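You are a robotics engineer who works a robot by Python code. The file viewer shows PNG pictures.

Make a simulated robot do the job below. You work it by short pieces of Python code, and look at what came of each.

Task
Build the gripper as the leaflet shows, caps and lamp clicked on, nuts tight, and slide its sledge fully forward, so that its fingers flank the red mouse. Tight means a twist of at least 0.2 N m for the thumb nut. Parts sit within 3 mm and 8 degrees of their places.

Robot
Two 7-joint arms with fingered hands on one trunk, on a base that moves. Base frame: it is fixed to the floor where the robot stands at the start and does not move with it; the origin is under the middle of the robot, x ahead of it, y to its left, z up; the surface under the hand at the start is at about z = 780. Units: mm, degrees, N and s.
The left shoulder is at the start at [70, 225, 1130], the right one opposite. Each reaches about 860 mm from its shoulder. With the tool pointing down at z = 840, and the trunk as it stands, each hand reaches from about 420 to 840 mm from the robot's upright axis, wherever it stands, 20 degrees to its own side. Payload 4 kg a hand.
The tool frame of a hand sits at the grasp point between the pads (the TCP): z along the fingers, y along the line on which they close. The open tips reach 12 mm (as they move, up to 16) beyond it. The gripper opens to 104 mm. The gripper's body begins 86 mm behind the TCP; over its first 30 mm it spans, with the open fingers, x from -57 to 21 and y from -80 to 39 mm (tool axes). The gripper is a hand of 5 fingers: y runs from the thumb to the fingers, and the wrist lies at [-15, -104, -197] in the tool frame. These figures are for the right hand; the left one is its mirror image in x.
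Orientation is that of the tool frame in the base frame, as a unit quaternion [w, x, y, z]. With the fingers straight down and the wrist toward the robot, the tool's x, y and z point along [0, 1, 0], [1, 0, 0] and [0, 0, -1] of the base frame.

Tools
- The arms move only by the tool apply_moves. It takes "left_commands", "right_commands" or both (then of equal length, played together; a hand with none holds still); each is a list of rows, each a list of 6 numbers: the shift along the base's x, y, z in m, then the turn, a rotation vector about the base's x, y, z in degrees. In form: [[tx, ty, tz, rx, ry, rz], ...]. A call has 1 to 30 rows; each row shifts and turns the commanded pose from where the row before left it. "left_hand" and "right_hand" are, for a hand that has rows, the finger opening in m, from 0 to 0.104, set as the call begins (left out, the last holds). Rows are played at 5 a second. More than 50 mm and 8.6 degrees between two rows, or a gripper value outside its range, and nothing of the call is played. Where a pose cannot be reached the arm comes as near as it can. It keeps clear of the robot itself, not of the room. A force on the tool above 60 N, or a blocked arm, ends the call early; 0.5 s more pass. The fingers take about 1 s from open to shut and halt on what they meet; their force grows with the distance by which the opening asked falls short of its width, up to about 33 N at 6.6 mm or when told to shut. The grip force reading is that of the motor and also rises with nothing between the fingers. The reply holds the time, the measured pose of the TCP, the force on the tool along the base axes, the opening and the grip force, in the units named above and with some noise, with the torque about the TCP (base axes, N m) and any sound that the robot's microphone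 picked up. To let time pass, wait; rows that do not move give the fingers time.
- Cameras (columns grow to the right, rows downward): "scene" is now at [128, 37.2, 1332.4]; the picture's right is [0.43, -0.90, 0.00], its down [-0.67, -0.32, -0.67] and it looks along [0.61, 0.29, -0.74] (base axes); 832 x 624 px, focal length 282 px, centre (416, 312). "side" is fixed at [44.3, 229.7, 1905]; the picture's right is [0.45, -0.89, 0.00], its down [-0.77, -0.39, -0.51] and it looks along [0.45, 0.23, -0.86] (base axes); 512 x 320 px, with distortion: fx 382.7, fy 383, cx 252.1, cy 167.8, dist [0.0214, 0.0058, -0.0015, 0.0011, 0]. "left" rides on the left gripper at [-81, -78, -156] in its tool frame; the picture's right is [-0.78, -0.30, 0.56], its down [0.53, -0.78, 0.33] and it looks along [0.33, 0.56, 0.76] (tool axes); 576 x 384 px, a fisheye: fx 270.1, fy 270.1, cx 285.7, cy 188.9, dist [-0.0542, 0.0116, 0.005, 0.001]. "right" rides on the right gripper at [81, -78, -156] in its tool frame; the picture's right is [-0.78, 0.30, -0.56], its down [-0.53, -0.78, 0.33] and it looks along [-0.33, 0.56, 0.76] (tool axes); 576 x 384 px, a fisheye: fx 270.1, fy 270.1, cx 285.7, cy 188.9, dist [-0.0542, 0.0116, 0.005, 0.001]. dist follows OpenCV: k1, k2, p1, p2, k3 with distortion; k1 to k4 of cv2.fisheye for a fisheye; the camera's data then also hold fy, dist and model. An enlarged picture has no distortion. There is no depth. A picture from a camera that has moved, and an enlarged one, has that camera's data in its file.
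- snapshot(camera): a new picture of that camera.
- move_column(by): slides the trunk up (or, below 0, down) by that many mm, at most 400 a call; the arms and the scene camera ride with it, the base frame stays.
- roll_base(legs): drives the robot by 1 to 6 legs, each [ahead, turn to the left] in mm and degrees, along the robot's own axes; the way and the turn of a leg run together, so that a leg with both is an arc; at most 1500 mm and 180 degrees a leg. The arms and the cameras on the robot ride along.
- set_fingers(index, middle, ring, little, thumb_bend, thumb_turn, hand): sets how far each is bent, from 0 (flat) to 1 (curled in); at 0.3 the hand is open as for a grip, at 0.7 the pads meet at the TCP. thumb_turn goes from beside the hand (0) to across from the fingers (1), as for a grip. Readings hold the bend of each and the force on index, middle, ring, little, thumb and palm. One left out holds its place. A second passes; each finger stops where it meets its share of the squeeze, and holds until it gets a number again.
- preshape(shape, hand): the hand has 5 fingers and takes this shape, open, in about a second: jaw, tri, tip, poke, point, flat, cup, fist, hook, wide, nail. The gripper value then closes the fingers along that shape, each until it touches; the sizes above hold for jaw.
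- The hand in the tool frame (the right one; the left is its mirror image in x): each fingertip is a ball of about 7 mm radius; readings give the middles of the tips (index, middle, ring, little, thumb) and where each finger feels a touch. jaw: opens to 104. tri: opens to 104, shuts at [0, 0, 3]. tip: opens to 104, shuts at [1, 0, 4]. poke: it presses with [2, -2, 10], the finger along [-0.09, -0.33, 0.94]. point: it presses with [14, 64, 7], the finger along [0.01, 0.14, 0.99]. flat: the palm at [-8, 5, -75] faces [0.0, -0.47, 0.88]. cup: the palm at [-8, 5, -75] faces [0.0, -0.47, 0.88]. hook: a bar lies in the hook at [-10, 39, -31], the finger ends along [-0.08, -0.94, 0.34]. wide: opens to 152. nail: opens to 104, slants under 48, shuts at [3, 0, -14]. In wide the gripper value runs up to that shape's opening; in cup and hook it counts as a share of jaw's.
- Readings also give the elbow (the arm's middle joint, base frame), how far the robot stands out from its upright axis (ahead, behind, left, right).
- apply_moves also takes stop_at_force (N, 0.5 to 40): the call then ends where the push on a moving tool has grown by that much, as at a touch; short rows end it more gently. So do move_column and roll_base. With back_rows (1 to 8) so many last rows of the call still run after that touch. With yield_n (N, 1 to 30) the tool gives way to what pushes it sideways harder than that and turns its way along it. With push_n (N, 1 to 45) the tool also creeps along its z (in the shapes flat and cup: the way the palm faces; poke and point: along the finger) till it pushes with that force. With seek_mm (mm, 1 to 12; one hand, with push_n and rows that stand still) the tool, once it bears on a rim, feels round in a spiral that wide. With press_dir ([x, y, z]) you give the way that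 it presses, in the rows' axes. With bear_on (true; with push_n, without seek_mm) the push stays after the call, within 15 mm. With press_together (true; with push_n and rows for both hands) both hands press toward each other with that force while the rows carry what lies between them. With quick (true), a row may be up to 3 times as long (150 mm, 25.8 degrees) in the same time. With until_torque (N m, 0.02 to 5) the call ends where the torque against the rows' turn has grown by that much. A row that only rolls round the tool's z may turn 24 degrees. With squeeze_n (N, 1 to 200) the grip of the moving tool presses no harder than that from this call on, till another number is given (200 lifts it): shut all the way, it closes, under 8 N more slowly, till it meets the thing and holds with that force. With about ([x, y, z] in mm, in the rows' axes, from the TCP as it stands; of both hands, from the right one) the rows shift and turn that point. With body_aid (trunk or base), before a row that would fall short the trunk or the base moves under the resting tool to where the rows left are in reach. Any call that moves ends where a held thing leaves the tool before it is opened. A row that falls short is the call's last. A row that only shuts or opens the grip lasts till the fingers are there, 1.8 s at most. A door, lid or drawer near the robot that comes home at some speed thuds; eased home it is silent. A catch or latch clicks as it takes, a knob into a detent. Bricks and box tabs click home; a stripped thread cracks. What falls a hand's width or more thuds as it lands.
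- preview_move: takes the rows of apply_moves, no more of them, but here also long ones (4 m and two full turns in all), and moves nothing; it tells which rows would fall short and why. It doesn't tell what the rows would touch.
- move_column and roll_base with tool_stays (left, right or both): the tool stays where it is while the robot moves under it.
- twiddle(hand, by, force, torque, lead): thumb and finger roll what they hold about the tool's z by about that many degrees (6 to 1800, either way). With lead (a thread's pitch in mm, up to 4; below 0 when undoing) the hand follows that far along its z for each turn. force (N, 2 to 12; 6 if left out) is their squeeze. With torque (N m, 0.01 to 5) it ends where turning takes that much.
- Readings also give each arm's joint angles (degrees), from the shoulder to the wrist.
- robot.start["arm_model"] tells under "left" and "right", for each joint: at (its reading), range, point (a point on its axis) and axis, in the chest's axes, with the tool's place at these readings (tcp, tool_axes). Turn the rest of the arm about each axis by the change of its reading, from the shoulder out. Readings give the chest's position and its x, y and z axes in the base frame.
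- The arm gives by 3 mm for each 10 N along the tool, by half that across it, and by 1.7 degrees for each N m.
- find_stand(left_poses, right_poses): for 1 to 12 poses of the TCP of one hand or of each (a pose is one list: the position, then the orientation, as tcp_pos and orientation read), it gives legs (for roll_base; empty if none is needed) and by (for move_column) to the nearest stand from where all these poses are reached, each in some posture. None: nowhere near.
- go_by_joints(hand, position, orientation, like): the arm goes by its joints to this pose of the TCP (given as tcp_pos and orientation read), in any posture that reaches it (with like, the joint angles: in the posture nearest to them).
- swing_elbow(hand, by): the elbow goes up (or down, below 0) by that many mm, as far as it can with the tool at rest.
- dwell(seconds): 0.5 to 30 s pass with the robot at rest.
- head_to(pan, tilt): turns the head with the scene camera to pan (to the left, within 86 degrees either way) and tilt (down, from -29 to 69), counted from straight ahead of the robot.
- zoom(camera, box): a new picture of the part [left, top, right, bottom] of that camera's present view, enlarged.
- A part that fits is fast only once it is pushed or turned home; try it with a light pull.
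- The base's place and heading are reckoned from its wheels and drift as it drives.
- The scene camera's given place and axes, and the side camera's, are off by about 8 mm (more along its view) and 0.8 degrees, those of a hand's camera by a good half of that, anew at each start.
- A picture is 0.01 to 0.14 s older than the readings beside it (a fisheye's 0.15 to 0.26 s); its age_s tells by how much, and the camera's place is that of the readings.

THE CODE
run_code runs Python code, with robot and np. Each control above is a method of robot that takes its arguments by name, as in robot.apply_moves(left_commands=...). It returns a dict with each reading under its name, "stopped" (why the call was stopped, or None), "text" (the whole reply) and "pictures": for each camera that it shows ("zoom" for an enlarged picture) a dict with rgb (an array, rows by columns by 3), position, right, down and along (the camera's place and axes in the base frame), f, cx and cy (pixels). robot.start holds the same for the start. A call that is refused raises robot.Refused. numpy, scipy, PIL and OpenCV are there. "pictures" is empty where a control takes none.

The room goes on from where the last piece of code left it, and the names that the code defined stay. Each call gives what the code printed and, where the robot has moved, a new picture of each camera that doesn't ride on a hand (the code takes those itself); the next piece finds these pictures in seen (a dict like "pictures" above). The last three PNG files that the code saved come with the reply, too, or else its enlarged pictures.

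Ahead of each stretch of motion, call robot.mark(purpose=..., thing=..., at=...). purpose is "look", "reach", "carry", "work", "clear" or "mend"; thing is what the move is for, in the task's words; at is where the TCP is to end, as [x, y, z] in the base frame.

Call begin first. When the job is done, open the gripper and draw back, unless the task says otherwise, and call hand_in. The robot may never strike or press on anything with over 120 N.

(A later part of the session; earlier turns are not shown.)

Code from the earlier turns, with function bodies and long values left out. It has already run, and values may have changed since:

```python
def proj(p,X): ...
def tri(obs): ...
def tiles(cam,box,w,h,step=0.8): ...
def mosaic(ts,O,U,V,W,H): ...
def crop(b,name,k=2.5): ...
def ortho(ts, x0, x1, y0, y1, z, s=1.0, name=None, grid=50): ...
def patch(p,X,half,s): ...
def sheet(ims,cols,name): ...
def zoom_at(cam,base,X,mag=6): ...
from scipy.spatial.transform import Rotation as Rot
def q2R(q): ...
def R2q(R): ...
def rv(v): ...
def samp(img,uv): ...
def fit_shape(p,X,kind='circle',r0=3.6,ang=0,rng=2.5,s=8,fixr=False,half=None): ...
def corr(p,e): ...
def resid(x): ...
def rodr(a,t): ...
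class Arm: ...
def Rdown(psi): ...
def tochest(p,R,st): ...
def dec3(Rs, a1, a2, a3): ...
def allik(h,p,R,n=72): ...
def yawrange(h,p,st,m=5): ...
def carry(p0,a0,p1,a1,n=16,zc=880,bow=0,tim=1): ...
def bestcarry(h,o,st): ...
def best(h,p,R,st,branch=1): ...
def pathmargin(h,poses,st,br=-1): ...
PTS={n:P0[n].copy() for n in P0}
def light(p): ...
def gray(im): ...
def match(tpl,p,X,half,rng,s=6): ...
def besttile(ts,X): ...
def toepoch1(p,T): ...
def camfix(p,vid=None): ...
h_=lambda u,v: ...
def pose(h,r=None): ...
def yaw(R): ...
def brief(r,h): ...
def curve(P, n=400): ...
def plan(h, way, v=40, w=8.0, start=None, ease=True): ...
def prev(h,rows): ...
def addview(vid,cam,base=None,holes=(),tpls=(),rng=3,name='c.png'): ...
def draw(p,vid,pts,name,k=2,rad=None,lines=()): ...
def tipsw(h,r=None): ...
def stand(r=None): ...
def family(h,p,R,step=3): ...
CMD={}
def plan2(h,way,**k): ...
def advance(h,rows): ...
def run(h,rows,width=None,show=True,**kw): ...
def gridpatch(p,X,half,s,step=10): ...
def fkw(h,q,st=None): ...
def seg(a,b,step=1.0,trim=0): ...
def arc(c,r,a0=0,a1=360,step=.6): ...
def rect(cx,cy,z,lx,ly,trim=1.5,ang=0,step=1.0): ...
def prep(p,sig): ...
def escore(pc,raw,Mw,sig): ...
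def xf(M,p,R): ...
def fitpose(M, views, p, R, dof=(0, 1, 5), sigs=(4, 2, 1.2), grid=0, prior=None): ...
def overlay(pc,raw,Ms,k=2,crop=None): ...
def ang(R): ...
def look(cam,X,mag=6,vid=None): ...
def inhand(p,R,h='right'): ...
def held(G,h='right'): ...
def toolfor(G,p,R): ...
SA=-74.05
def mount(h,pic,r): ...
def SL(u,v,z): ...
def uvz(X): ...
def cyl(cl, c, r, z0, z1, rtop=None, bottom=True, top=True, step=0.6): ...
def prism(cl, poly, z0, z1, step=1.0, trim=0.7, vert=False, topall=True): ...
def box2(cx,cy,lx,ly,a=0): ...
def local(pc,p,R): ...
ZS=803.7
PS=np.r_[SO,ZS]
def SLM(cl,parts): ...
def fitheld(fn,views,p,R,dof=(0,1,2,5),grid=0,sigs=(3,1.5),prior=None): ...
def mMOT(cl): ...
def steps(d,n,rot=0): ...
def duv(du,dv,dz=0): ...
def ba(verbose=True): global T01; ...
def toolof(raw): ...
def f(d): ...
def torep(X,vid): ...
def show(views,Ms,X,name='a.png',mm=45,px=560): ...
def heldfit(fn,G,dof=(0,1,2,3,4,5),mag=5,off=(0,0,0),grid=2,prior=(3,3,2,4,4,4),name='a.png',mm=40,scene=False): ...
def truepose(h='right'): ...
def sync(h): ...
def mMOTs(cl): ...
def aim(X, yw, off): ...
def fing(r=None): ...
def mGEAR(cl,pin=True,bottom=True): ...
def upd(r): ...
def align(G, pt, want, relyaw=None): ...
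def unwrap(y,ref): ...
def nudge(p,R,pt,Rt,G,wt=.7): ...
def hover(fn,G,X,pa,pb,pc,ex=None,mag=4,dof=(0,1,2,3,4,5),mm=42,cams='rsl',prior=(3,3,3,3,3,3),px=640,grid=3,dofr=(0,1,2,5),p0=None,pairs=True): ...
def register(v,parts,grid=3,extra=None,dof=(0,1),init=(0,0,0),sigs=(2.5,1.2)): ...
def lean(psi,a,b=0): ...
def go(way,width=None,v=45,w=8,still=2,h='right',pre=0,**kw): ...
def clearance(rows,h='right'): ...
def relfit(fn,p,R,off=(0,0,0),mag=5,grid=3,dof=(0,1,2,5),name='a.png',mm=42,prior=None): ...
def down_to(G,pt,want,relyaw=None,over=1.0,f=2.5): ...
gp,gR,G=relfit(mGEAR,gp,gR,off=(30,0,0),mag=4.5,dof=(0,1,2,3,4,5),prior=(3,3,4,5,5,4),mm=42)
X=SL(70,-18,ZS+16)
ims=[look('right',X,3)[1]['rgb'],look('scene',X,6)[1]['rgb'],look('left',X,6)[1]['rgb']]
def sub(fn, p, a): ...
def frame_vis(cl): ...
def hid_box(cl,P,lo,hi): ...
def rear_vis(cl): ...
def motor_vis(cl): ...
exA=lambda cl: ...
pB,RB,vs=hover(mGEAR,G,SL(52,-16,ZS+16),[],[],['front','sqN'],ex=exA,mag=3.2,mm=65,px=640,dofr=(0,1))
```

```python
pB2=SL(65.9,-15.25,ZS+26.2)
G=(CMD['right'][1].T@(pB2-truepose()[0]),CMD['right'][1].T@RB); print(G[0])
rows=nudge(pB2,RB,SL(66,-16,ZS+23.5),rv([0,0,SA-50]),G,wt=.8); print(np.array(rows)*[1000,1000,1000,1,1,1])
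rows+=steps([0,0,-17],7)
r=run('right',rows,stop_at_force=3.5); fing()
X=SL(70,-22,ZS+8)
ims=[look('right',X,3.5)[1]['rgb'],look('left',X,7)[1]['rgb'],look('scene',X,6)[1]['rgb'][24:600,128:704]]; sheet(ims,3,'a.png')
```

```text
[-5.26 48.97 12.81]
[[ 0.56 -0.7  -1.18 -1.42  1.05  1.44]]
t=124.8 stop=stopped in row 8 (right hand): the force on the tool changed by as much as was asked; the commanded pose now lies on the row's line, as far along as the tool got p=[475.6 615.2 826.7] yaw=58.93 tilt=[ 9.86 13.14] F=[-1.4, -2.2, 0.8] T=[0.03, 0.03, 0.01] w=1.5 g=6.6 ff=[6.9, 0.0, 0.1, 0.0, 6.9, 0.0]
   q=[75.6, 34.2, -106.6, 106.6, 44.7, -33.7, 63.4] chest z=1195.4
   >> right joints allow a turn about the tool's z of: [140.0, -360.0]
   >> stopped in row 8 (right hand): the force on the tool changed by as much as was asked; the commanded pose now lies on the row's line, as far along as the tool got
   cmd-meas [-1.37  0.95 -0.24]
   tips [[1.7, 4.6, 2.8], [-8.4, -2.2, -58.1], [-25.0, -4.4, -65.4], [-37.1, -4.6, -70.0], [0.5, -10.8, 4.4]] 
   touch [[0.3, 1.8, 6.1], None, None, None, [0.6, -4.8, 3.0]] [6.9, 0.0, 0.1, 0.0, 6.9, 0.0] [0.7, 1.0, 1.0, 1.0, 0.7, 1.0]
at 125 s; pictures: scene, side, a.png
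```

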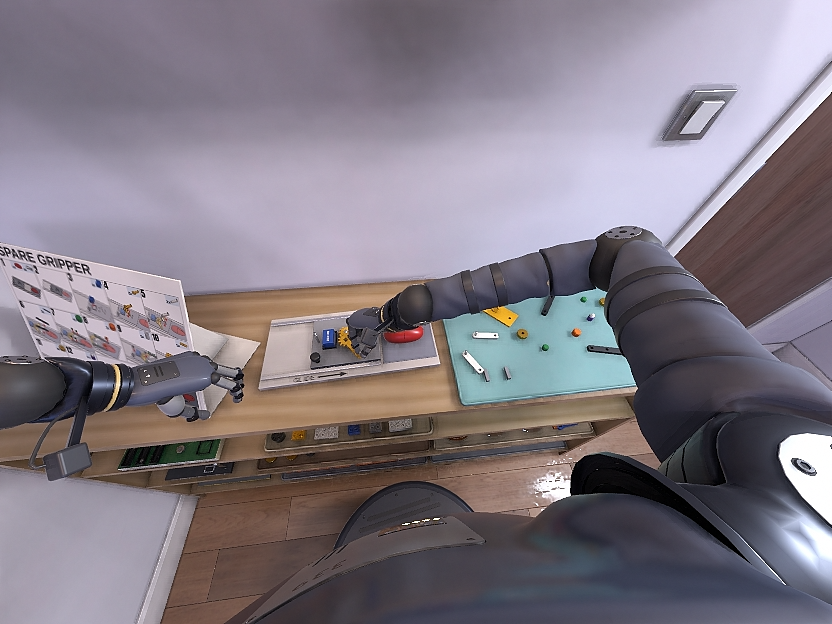

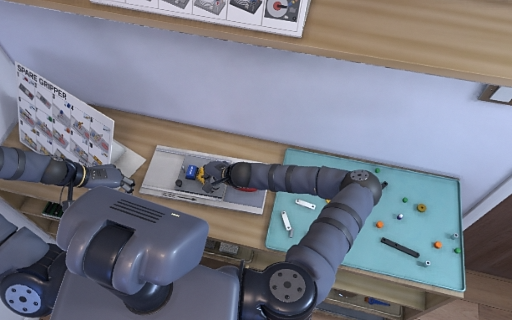

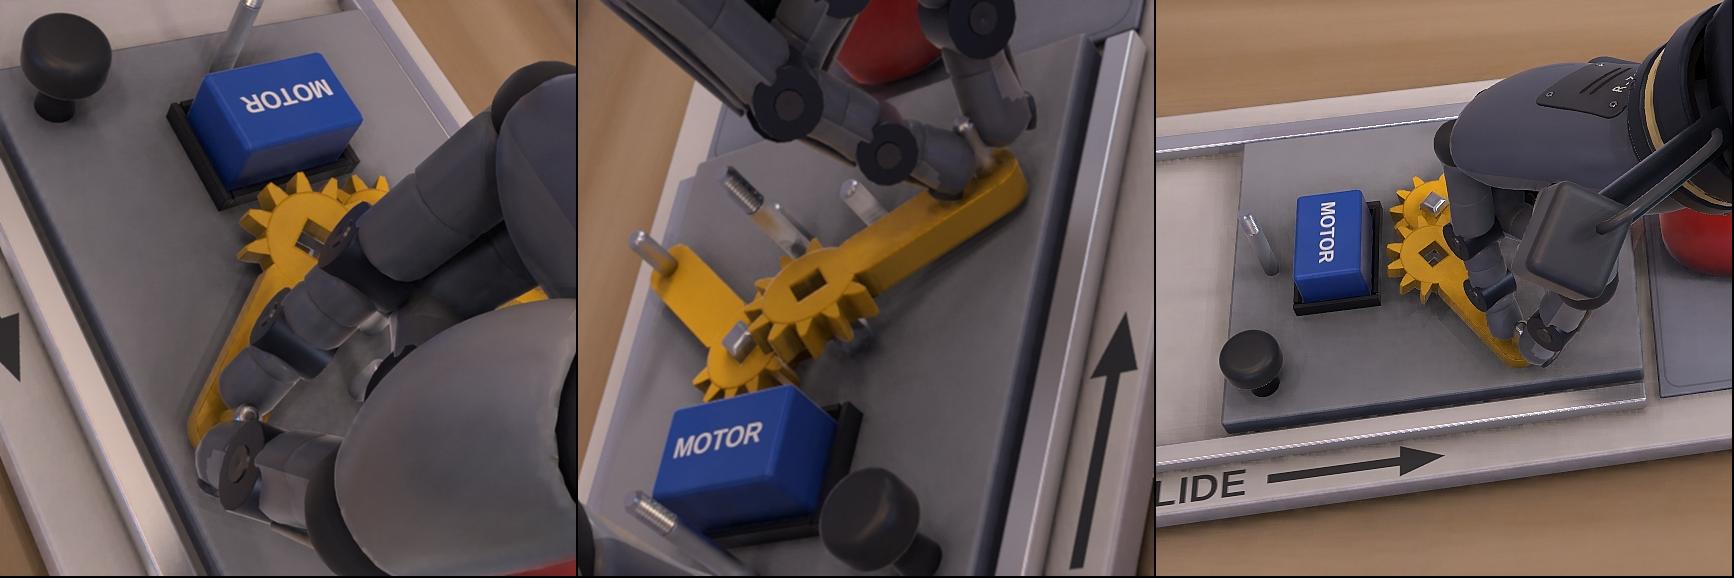

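```python
R0=rv([0,0,SA-50])@rv([0,12,0])
pB,RB,vs=hover(mGEAR,G,SL(72,-22,ZS+14),[],[],['front','rdN'],ex=exA,mag=3.2,mm=45,px=640,dofr=(0,1),p0=(SL(66,-16,ZS+19),R0),prior=(5,5,5,10,10,10))
```

```text
right reg [-0.97  0.94  0.  ] 0.0  scene reg [1.83 0.78 0.  ] 0.0  left reg [ 6.55 -2.77  0.  ] 0.0  
pred [ 66. -16.  19.]
[0, 1] uvz [ 68.51 -16.61  22.54] ang -51.29 tilt [-2.51 12.61]
[0, 2] uvz [ 67.63 -15.14  20.18] ang -50.97 tilt [-4.57 12.52]
[1, 2] uvz [ 68.01 -14.94  19.75] ang -51.23 tilt [-3.63 13.17]
[0, 1, 2] uvz [ 67.83 -15.02  19.97] ang -51.24 tilt [-3.95 13.21]
at 125 s; pictures: a.png
```

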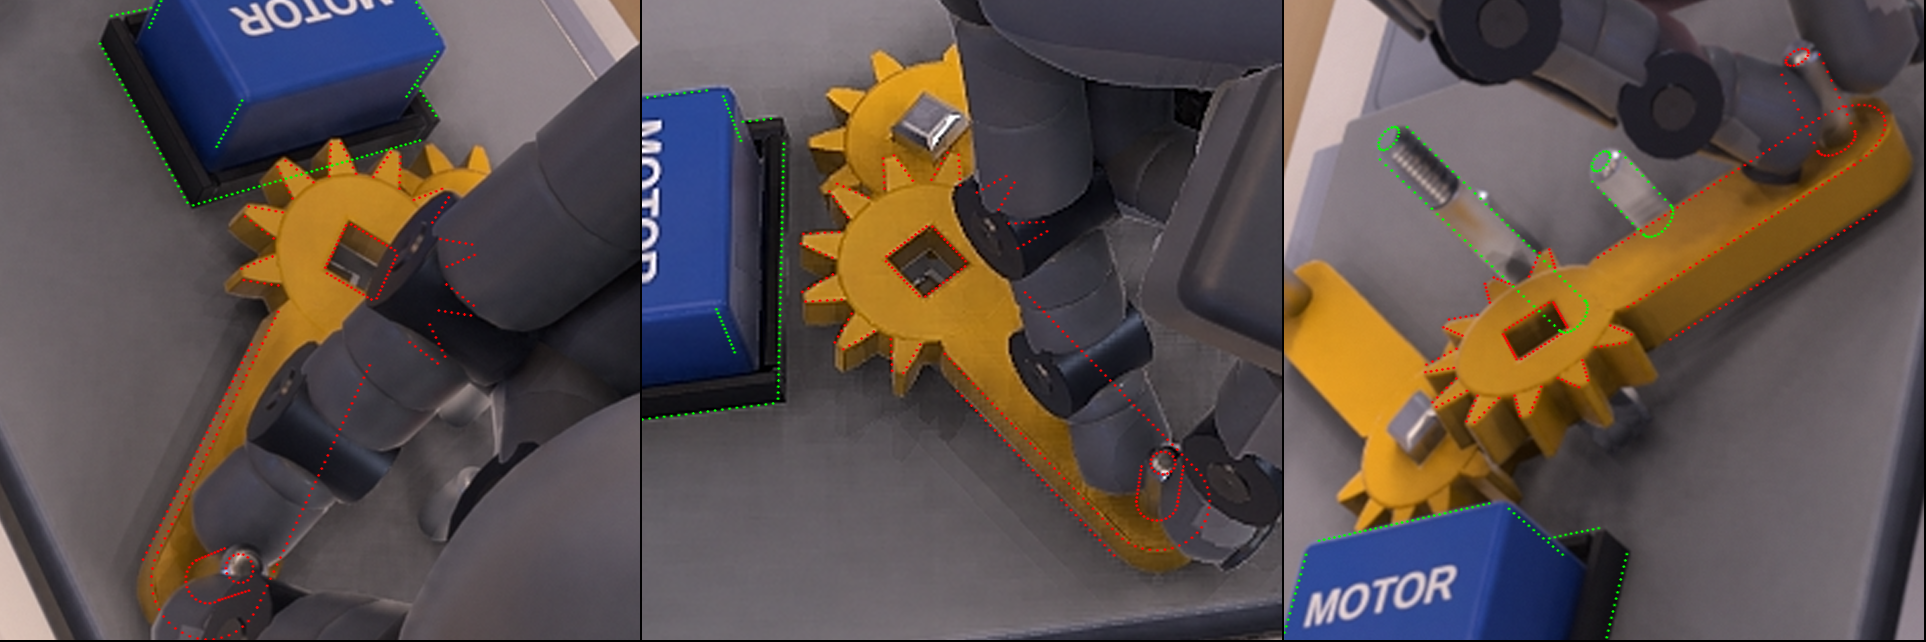

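```python
def toolreg(v):
    q=dict(v[0]); q['cam']='right'; return toolof(q)
T_a=toolreg(vs[0]); print(uvz(T_a[0]))
ex_=rv([0,0,SA-51])[:,0]; ey_=rv([0,0,SA-51])[:,1]
robot.mark(purpose='mend',thing='second gear arm',at=[float(x) for x in CMD['right'][0]+[0,0,8]-1.5*ey_])
r=run('right',steps(np.array([0,0,8.5])-1.5*ey_,3)+[[0]*6]*2); fing()
R0=rv([0,0,SA-51])@rv([0,5,0])
pB,RB,vs=hover(mGEAR,G,SL(72,-22,ZS+14),[],[],['front','rdN'],ex=exA,mag=3.2,mm=45,px=640,dofr=(0,1),p0=(SL(66,-16,ZS+21),R0),prior=(5,5,5,10,10,10))
T_b=toolreg(vs[0]); print(uvz(T_b[0]))
```

```text
[ 99.28 -49.76 820.21]
t=125.9 stop=None p=[476.5 617.7 834.9] yaw=58.96 tilt=[ 9.8  13.39] F=[-0.7, -0.7, 0.0] T=[0.01, 0.0, 0.03] w=1.4 g=4.3 ff=[4.5, 0.0, 0.0, 0.0, 4.2, 0.1]
   q=[76.5, 34.2, -106.4, 107.3, 45.8, -34.4, 63.2] chest z=1195.4
   >> right joints allow a turn about the tool's z of: [140.0, -30.0]
   cmd-meas [-3.5  -0.68  0.06]
   tips [[1.3, 8.4, 4.2], [-8.4, -3.5, -56.8], [-24.8, -4.8, -62.9], [-35.6, -5.7, -69.0], [-0.6, -8.8, 3.6]] 
   touch [[-0.6, 2.8, 5.3], None, None, None, [0.5, -2.7, 2.6]] [4.5, 0.0, 0.0, 0.0, 4.2, 0.1] [0.68, 1.0, 1.0, 1.0, 0.69, 1.0]
right reg [-1.16  1.41  0.  ] 0.0  scene reg [1.81 0.73 0.  ] 0.0  left reg [ 6.26 -2.45  0.  ] 0.0  
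pred [ 66. -16.  21.]
[0, 1] uvz [ 66.45 -15.91  24.29] ang -50.47 tilt [-0.    3.66]
[0, 2] uvz [ 64.8  -13.45  20.37] ang -49.95 tilt [-0.94  3.66]
[1, 2] uvz [ 65.68 -12.8   19.53] ang -50.69 tilt [-0.28  3.98]
[0, 1, 2] uvz [ 65.16 -13.23  20.09] ang -50.39 tilt [-1.08  3.42]
[ 97.23 -48.95 827.22]
at 126 s; pictures: scene, side, a.png
```

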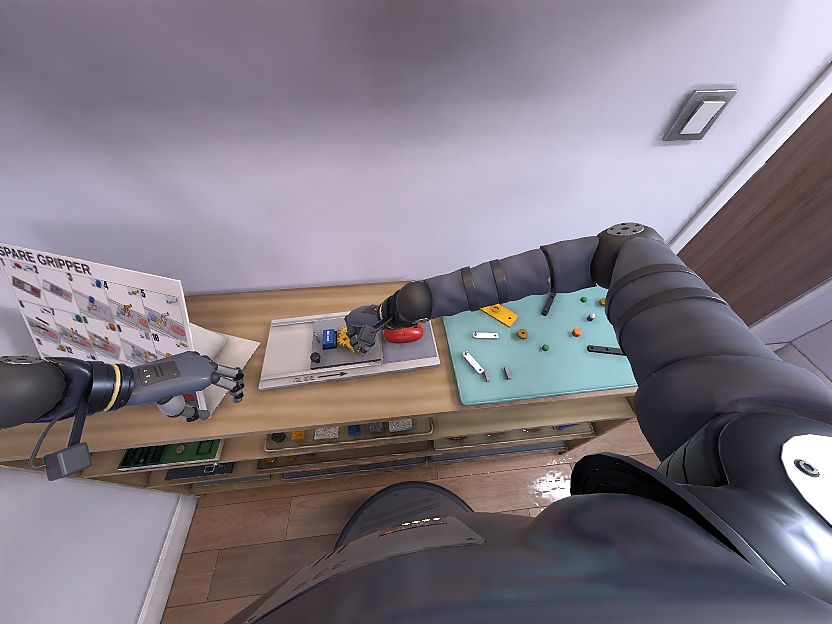

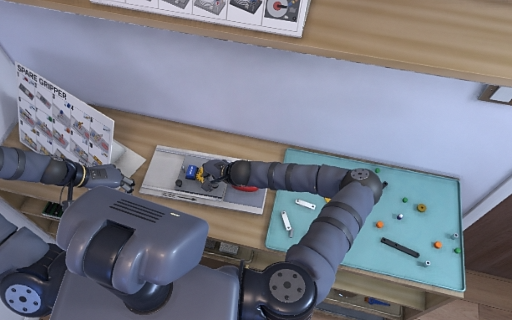

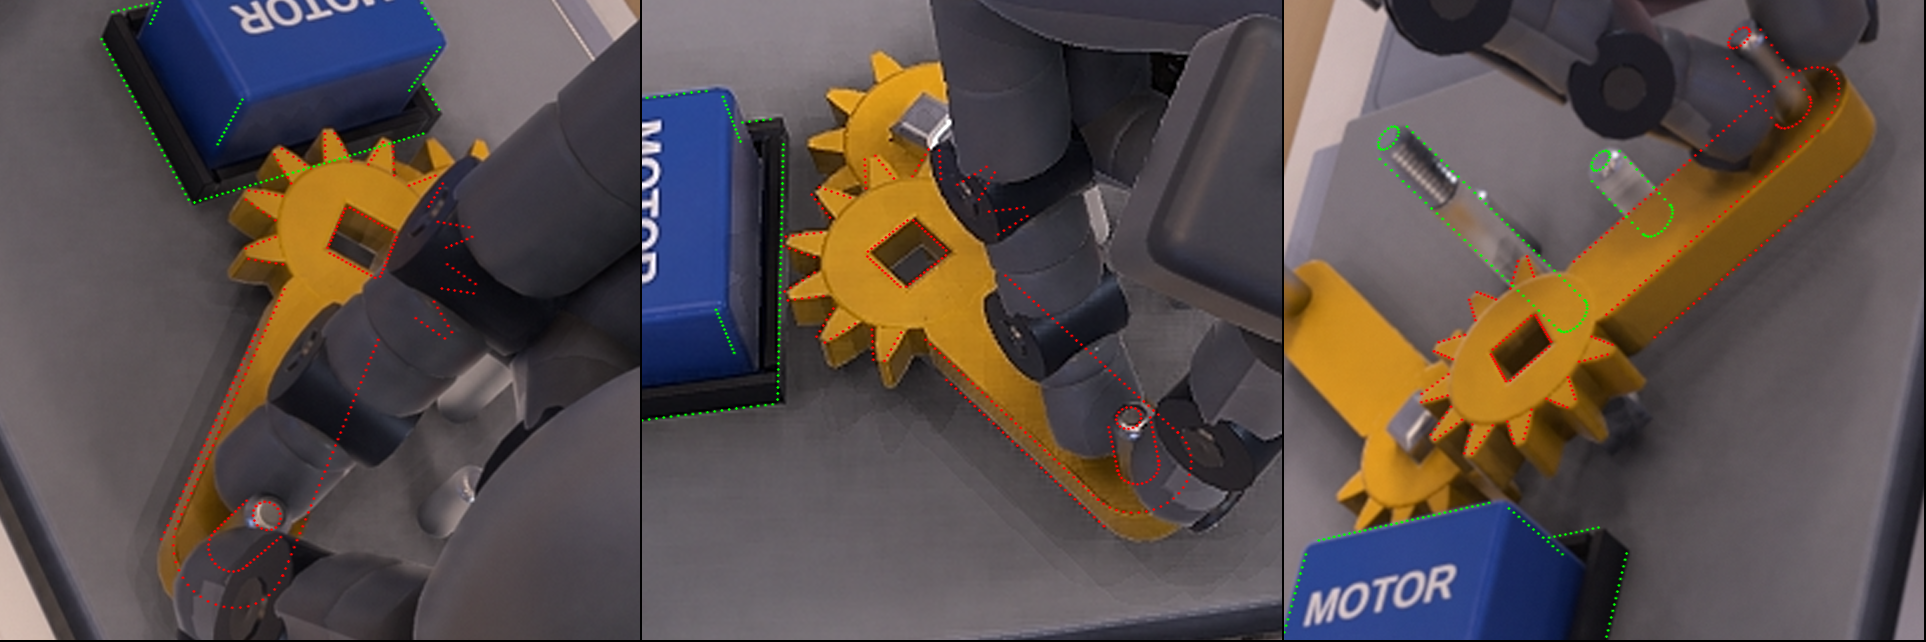

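```python
r=run('right',steps(duv(0.9,-2.4,-1.5),2)+[[0]*6]*2); fing()
R0=rv([0,0,SA-50.5])@rv([0,3,0])
pB,RB,vs=hover(mGEAR,G,SL(72,-22,ZS+14),[],[],['front','rdN'],ex=exA,mag=3.2,mm=45,px=640,dofr=(0,1),p0=(SL(66,-15.5,ZS+19),R0),prior=(5,5,5,10,10,10))
T_c=toolreg(vs[0]); print(uvz(T_c[0]))
```

```text
t=126.8 stop=None p=[474.8 615.8 832.6] yaw=58.95 tilt=[ 9.75 13.17] F=[-0.7, 0.4, -0.5] T=[-0.01, 0.03, -0.01] w=1.3 g=4.5 ff=[4.2, 0.0, 0.0, 0.0, 4.2, 0.0]
   q=[76.1, 34.6, -106.2, 107.8, 45.1, -34.6, 63.6] chest z=1195.4
   >> right joints allow a turn about the tool's z of: [140.0, -30.0]
   cmd-meas [-3.86 -0.31  0.86]
   tips [[1.3, 8.4, 4.2], [-7.9, -3.0, -56.1], [-24.8, -4.8, -62.9], [-35.6, -5.7, -69.0], [-0.6, -8.8, 3.6]] 
   touch [[0.4, 3.0, 3.9], None, None, None, [1.4, -3.0, 3.0]] [4.2, 0.0, 0.0, 0.0, 4.2, 0.0] [0.68, 0.99, 1.0, 1.0, 0.69, 1.0]
right reg [0.88 3.66 0.  ] 0.0  scene reg [1.84 0.71 0.  ] 0.0  left reg [ 6.43 -2.4   0.  ] 0.0  
pred [ 66.  -15.5  19. ]
[0, 1] uvz [ 67.04 -16.48  18.41] ang -50.29 tilt [-1.06  2.92]
[0, 2] uvz [ 66.58 -15.68  17.33] ang -50.26 tilt [-1.01  2.14]
[1, 2] uvz [ 66.79 -15.72  17.13] ang -50.45 tilt [-0.96  1.74]
[0, 1, 2] uvz [ 66.68 -15.71  17.25] ang -50.26 tilt [-0.76  2.83]
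[100.04 -53.5  828.74]
at 127 s; pictures: scene, side, a.png
```

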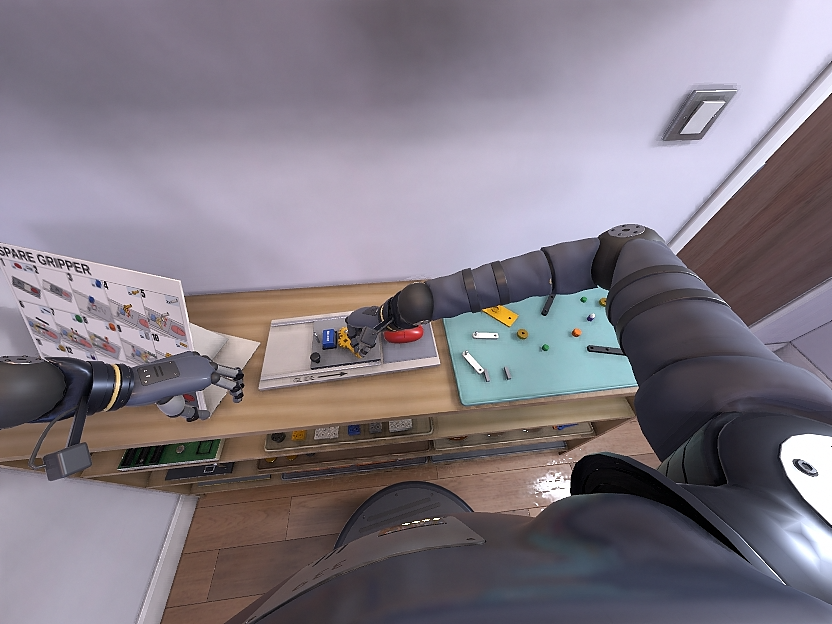

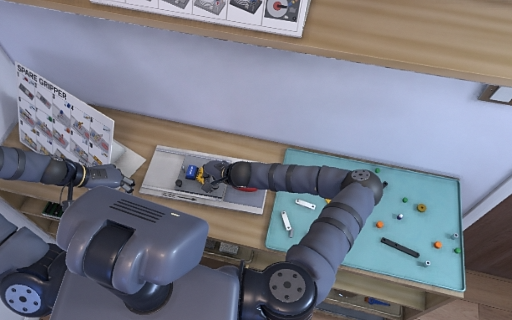

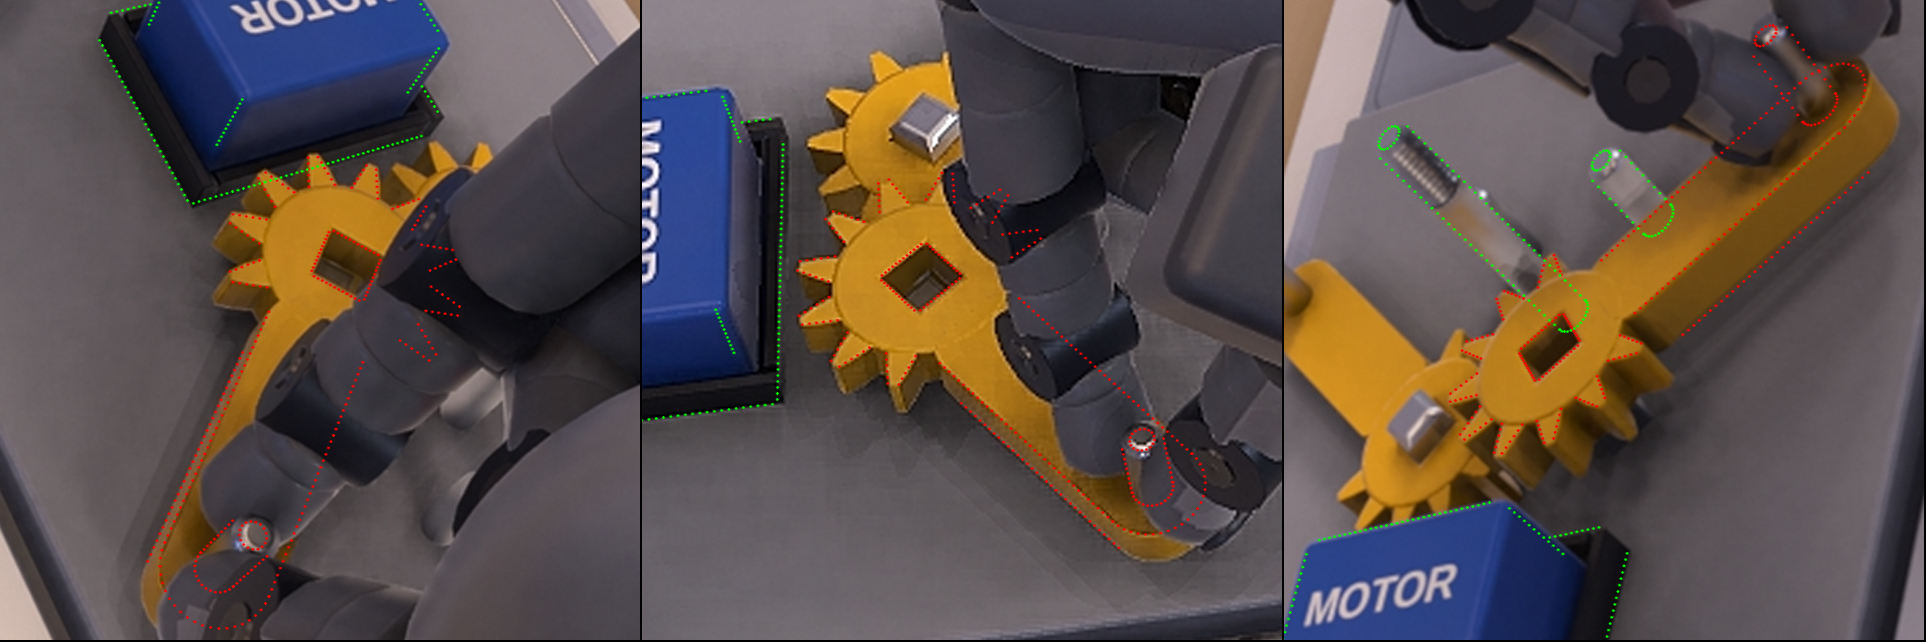

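```python
robot.mark(purpose='carry',thing='second gear arm',at=[float(x) for x in CMD['right'][0]-[0,0,9]])
r=run('right',steps(duv(-0.3,0,-10.5),5),stop_at_force=3.5); fing()
R0=rv([0,0,SA-50.3])
pB,RB,vs=hover(mGEAR,G,SL(72,-22,ZS+8),[],[],['front','rdN'],ex=exA,mag=3.2,mm=45,px=640,dofr=(0,1),p0=(SL(66,-16,ZS+9.5),R0),prior=(5,5,5,10,10,10))
```

```text
t=128.5 stop=stopped in row 5 (right hand): the force on the tool changed by as much as was asked; the commanded pose now lies on the row's line, as far along as the tool got p=[472.5 616.2 825.5] yaw=58.95 tilt=[ 9.78 13.28] F=[0.7, 0.5, 0.7] T=[0.01, 0.03, 0.02] w=1.9 g=6.0 ff=[7.4, 0.0, 0.0, 0.0, 5.8, 0.1]
   q=[75.0, 34.3, -106.1, 107.0, 44.1, -34.2, 63.6] chest z=1195.4
   >> right joints allow a turn about the tool's z of: [140.0, -30.0]
   >> stopped in row 5 (right hand): the force on the tool changed by as much as was asked; the commanded pose now lies on the row's line, as far along as the tool got
   cmd-meas [-0.23  0.48  1.77]
   tips [[1.4, 6.8, 3.7], [-8.2, -2.3, -57.7], [-25.0, -4.2, -65.3], [-37.1, -5.1, -70.3], [-0.6, -8.8, 3.6]] 
   touch [[0.5, 4.3, 5.3], None, None, None, [1.5, -2.7, 3.4]] [7.4, 0.0, 0.0, 0.0, 5.8, 0.1] [0.69, 1.0, 1.0, 1.0, 0.69, 1.0]
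right reg [0.89 2.63 0.  ] 0.0  scene reg [1.91 0.67 0.  ] 0.0  left reg [ 6.42 -2.6   0.  ] 0.0  
pred [ 66.  -16.    9.5]
[0, 1] uvz [ 66.77 -16.93  13.71] ang -50.97 tilt [3.73 0.91]
[0, 2] uvz [ 66.3  -15.94  11.81] ang -49.99 tilt [0.53 4.42]
[1, 2] uvz [ 66.45 -15.94  11.64] ang -50.21 tilt [1.   4.15]
[0, 1, 2] uvz [ 66.36 -15.95  11.75] ang -50.02 tilt [0.99 5.14]
at 129 s; pictures: scene, side, a.png
```

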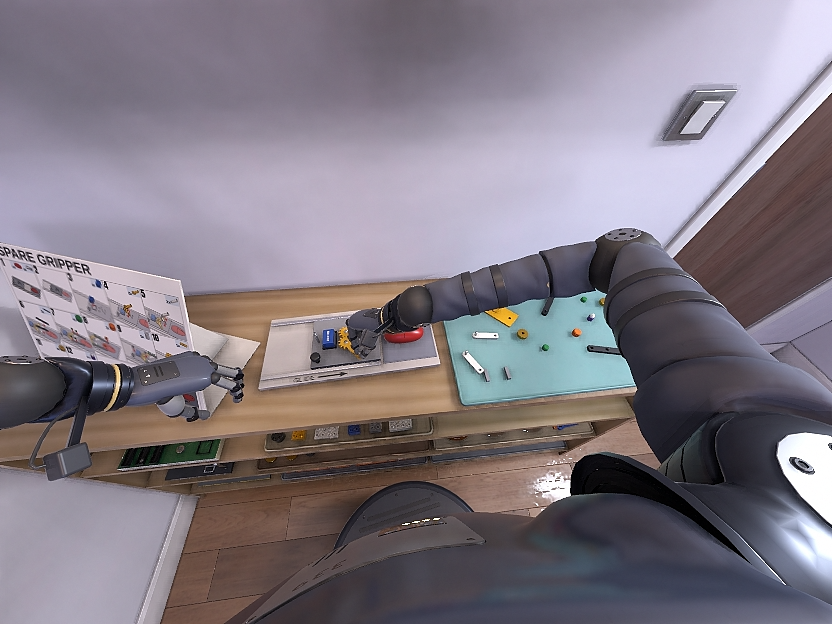

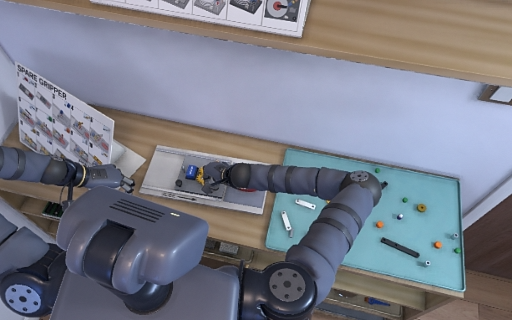

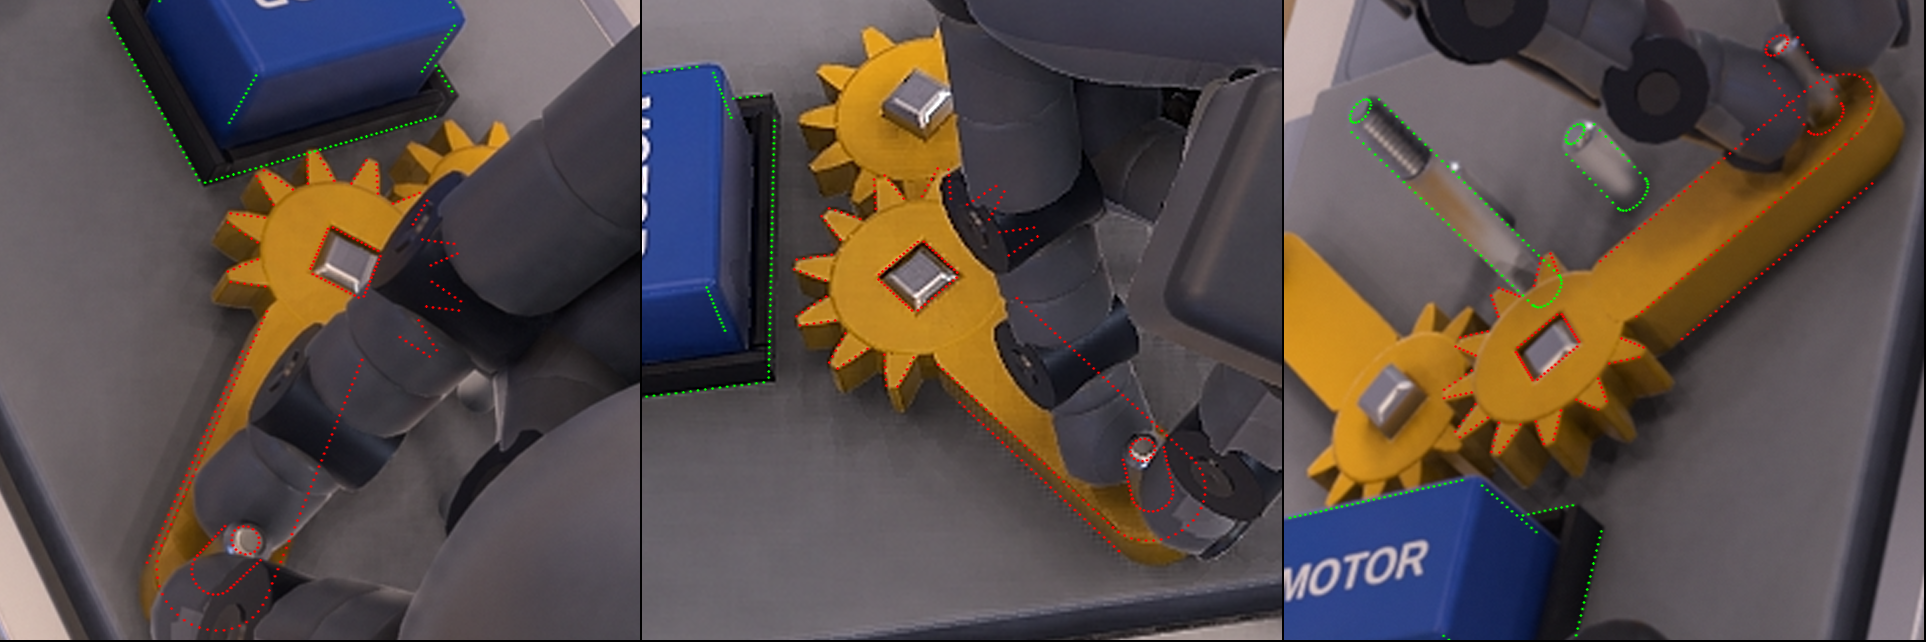

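```python
ey_=rv([0,0,SA-50])[:,1]
r=run('right',[[0,0,0,*[float(x) for x in -2.5*ey_]]]*2+[[0]*6],stop_at_force=4)
robot.mark(purpose='clear',thing='second gear arm',at=[float(x) for x in CMD['right'][0]+[0,0,20]])
r=run('right',[[0]*6]*2,width=15); fing()
R0=rv([0,0,SA-50.3])
pB,RB,vs=hover(mGEAR,G,SL(72,-22,ZS+8),[],[],['front','rdN'],ex=exA,mag=3.2,mm=45,px=640,dofr=(0,1),p0=(SL(66,-16,ZS+8.5),R0),prior=(5,5,5,10,10,10))
```

```text
t=129.5 stop=None p=[473.8 616.7 825.5] yaw=58.98 tilt=[ 5.58 16.23] F=[0.5, 1.9, 0.3] T=[0.0, -0.04, -0.01] w=1.7 g=4.3 ff=[7.0, 0.0, 0.1, 0.0, 3.8, 0.0]
   q=[78.6, 31.7, -108.4, 104.4, 54.3, -35.4, 59.4] chest z=1195.4
   >> right joints allow a turn about the tool's z of: [150.0, -10.0]
   cmd-meas [-1.53 -0.02  1.77]
t=131.2 stop=None p=[473.6 616.2 825.8] yaw=58.98 tilt=[ 5.58 16.23] F=[-0.2, -0.8, 0.4] T=[0.01, -0.03, 0.01] w=18.1 g=0.1 ff=[0.6, 0.0, 0.1, 0.0, 0.1, 0.0]
   q=[78.6, 31.7, -108.4, 104.5, 54.3, -35.5, 59.5] chest z=1195.4
   >> right joints allow a turn about the tool's z of: [150.0, -10.0]
   cmd-meas [-1.33  0.48  1.47]
   tips [[0.1, 17.7, 3.7], [-8.9, -4.2, -48.8], [-24.0, -8.2, -56.0], [-35.9, -7.5, -63.3], [-0.1, -14.8, 3.9]] 
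   touch [[-5.3, 17.1, 10.8], None, None, None, None] [0.6, 0.0, 0.1, 0.0, 0.1, 0.0] [0.62, 0.94, 0.96, 0.97, 0.65, 1.0]
right reg [0.34 2.02 0.  ] 0.0  scene reg [1.79 0.64 0.  ] 0.0  left reg [ 6.39 -2.17  0.  ] 0.0  
pred [ 66.  -16.    8.5]
[0, 1] uvz [ 66.64 -17.44  10.87] ang -50.72 tilt [ 1.5  -0.24]
[0, 2] uvz [ 65.72 -15.81   7.75] ang -50.37 tilt [1.2  0.95]
[1, 2] uvz [ 66.16 -15.46   7.31] ang -50.63 tilt [0.48 0.1 ]
[0, 1, 2] uvz [ 65.99 -15.67   7.58] ang -50.65 tilt [0.59 0.27]
at 131 s; pictures: scene, side, a.png
```

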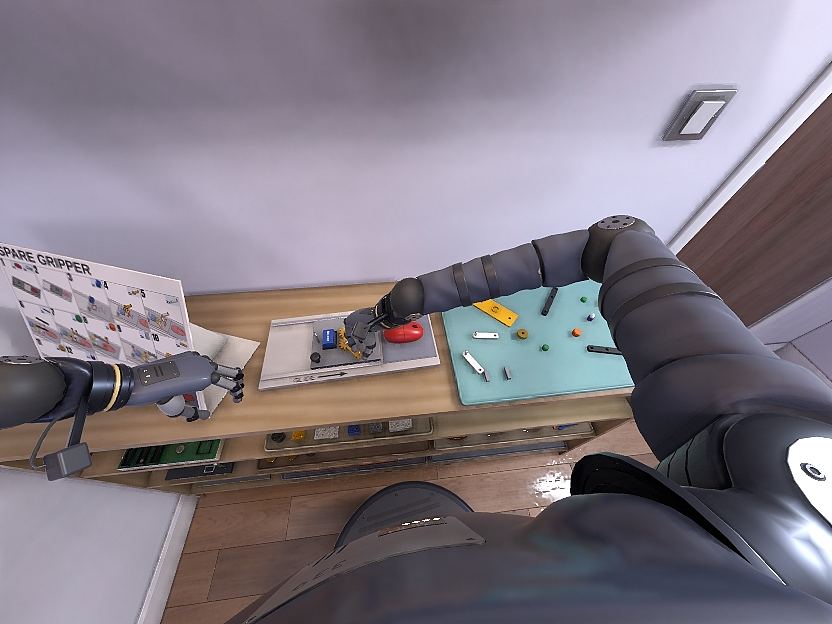

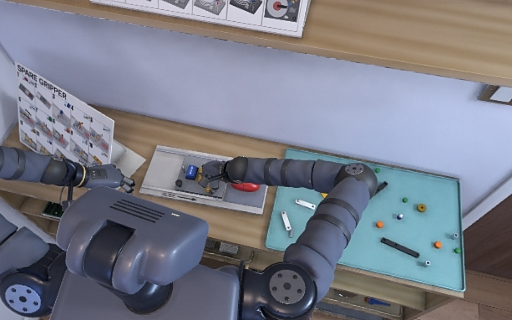

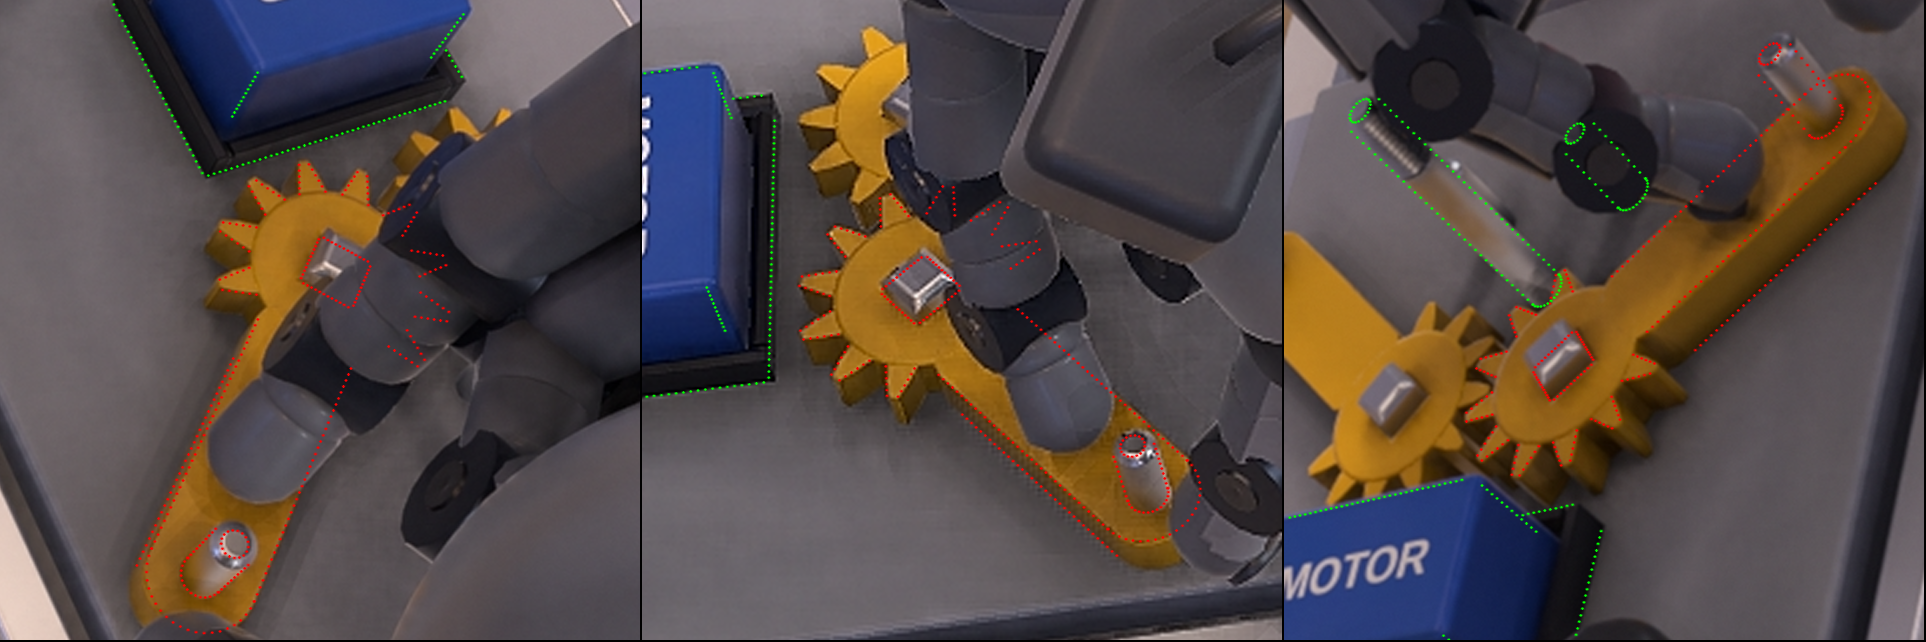

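```python
def mLINK(cl,r=7.5,rh=3.4,pin=True,bottom=True):
    o=[arc([0,0,0],rh,0,360,.5),seg([0,r,0],[50,r,0]),seg([0,-r,0],[50,-r,0]),arc([50,0,0],r,-90,90,1),arc([0,0,0],r,90,270,1)]
    if pin: o.append(cyl(cl,(50,0),2.9,0,14,1.7))
    if bottom and abs(cl[1])>20: o.append(seg([0,r*np.sign(cl[1]),-8],[50,r*np.sign(cl[1]),-8]))
    return np.vstack(o)
L={}; vs=[];Ms=[]
for k,d in(('l1',92),('l2',42)):
    p=PTS[k]; R=rv([0,0,d]); v=look('scene',p+R@[25,0,0],6)
    for r_ in(7,7.5,8):
        fn=lambda cl: mLINK(cl,r_)
        pp,RR,M=fitheld(fn,[v],p,R,dof=(0,1,5),grid=5); print(k,r_,pp,ang(RR),escore(*v,M[0],1.2))
    pp,RR,M=fitheld(mLINK,[v],p,R,dof=(0,1,5),grid=5); L[k]=(pp,RR); vs.append(v); Ms.append(M[0])
ims=[overlay(v[0],v[1],[M],k=2.5,crop=(L[k][0]+L[k][1]@[25,0,0],350)) for v,M,k in zip(vs,Ms,L)]; sheet(ims,2,'a.png')
```

```text
l1 7 [583.05 297.29 793.33] 96.37090358553469 1.6747079
l1 7.5 [583.16 297.2  793.33] 96.2606536529337 1.8611463
l1 8 [583.16 297.14 793.33] 95.76874703699806 1.7984806
l2 7 [482.38 336.81 793.33] 42.58209866466303 1.6832534
l2 7.5 [482.4  336.73 793.33] 42.499108383881996 1.8697301
l2 8 [482.4  336.68 793.33] 42.40134107887699 1.7494575
at 131 s; pictures: a.png
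```

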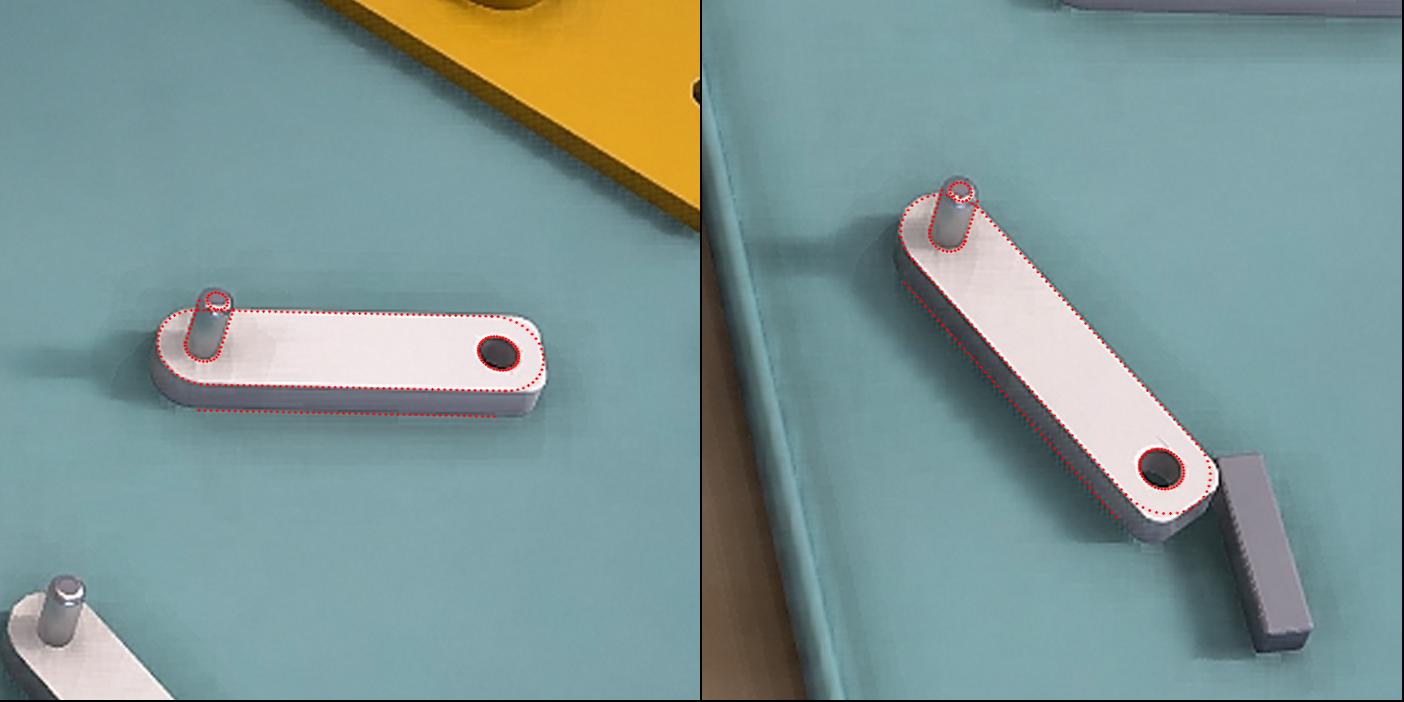

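```python
def mLINK(cl,r=7.6,rh=3.4,pin=True,bottom=True):
    o=[arc([0,0,0],rh,0,360,.5),seg([-3.5,r,0],[50,r,0]),seg([-3.5,-r,0],[50,-r,0]),arc([50,0,0],r,-90,90,1),seg([-r,-3.5,0],[-r,3.5,0],.7)]
    if pin: o.append(cyl(cl,(50,0),2.9,0,14.3,1.7))
    if bottom and abs(cl[1])>20: o.append(seg([0,r*np.sign(cl[1]),-7.5],[50,r*np.sign(cl[1]),-7.5]))
    return np.vstack(o)
p,R=L['l2']; pin=p+R@[50,0,0]; tgt=pin+[0,0,12+17]
sync('right'); p0=CMD['right'][0]; y0=yaw(CMD['right'][1]); l0=np.degrees(Rot.from_matrix(CMD['right'][1]@Rdown(y0).T).as_rotvec())
r=None
robot.mark(purpose='reach',thing='first white link',at=[float(x) for x in pin+[0,0,12]])
way=[(p0+[0,-1,24],y0,l0),(p0+[8,-60,36],55,l0*.7),(tgt+[-4,25,22],43.5,l0*.1),(tgt,42.5)]
r=go(way,width=20,v=36,w=6,still=3)
if r: p,R,G=relfit(mLINK,p,R,off=(30,0,0),mag=4,mm=48)
```

```text
rows 12 wall 163
t=133.8 stop=None p=[519.1 368.3 821.9] yaw=42.35 tilt=[-0.09 -0.21] F=[-0.5, -0.5, -0.4] T=[0.01, 0.01, 0.02] w=17.5 g=0.0 ff=[0.0, 0.0, 0.0, 0.0, 0.0, 0.0]
   q=[75.7, 71.6, -113.2, 128.9, 23.4, -44.0, 67.6] chest z=1194.6
   >> right joints allow a turn about the tool's z of: [110.0, -30.0]
   cmd-meas [0.17 2.21 0.43]
in tool [  1.97 -47.72  28.83] yaw rel -0.07 tilt [0. 0.] world [481.53 338.03 793.73]
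at 134 s; pictures: scene, side, a.png
```

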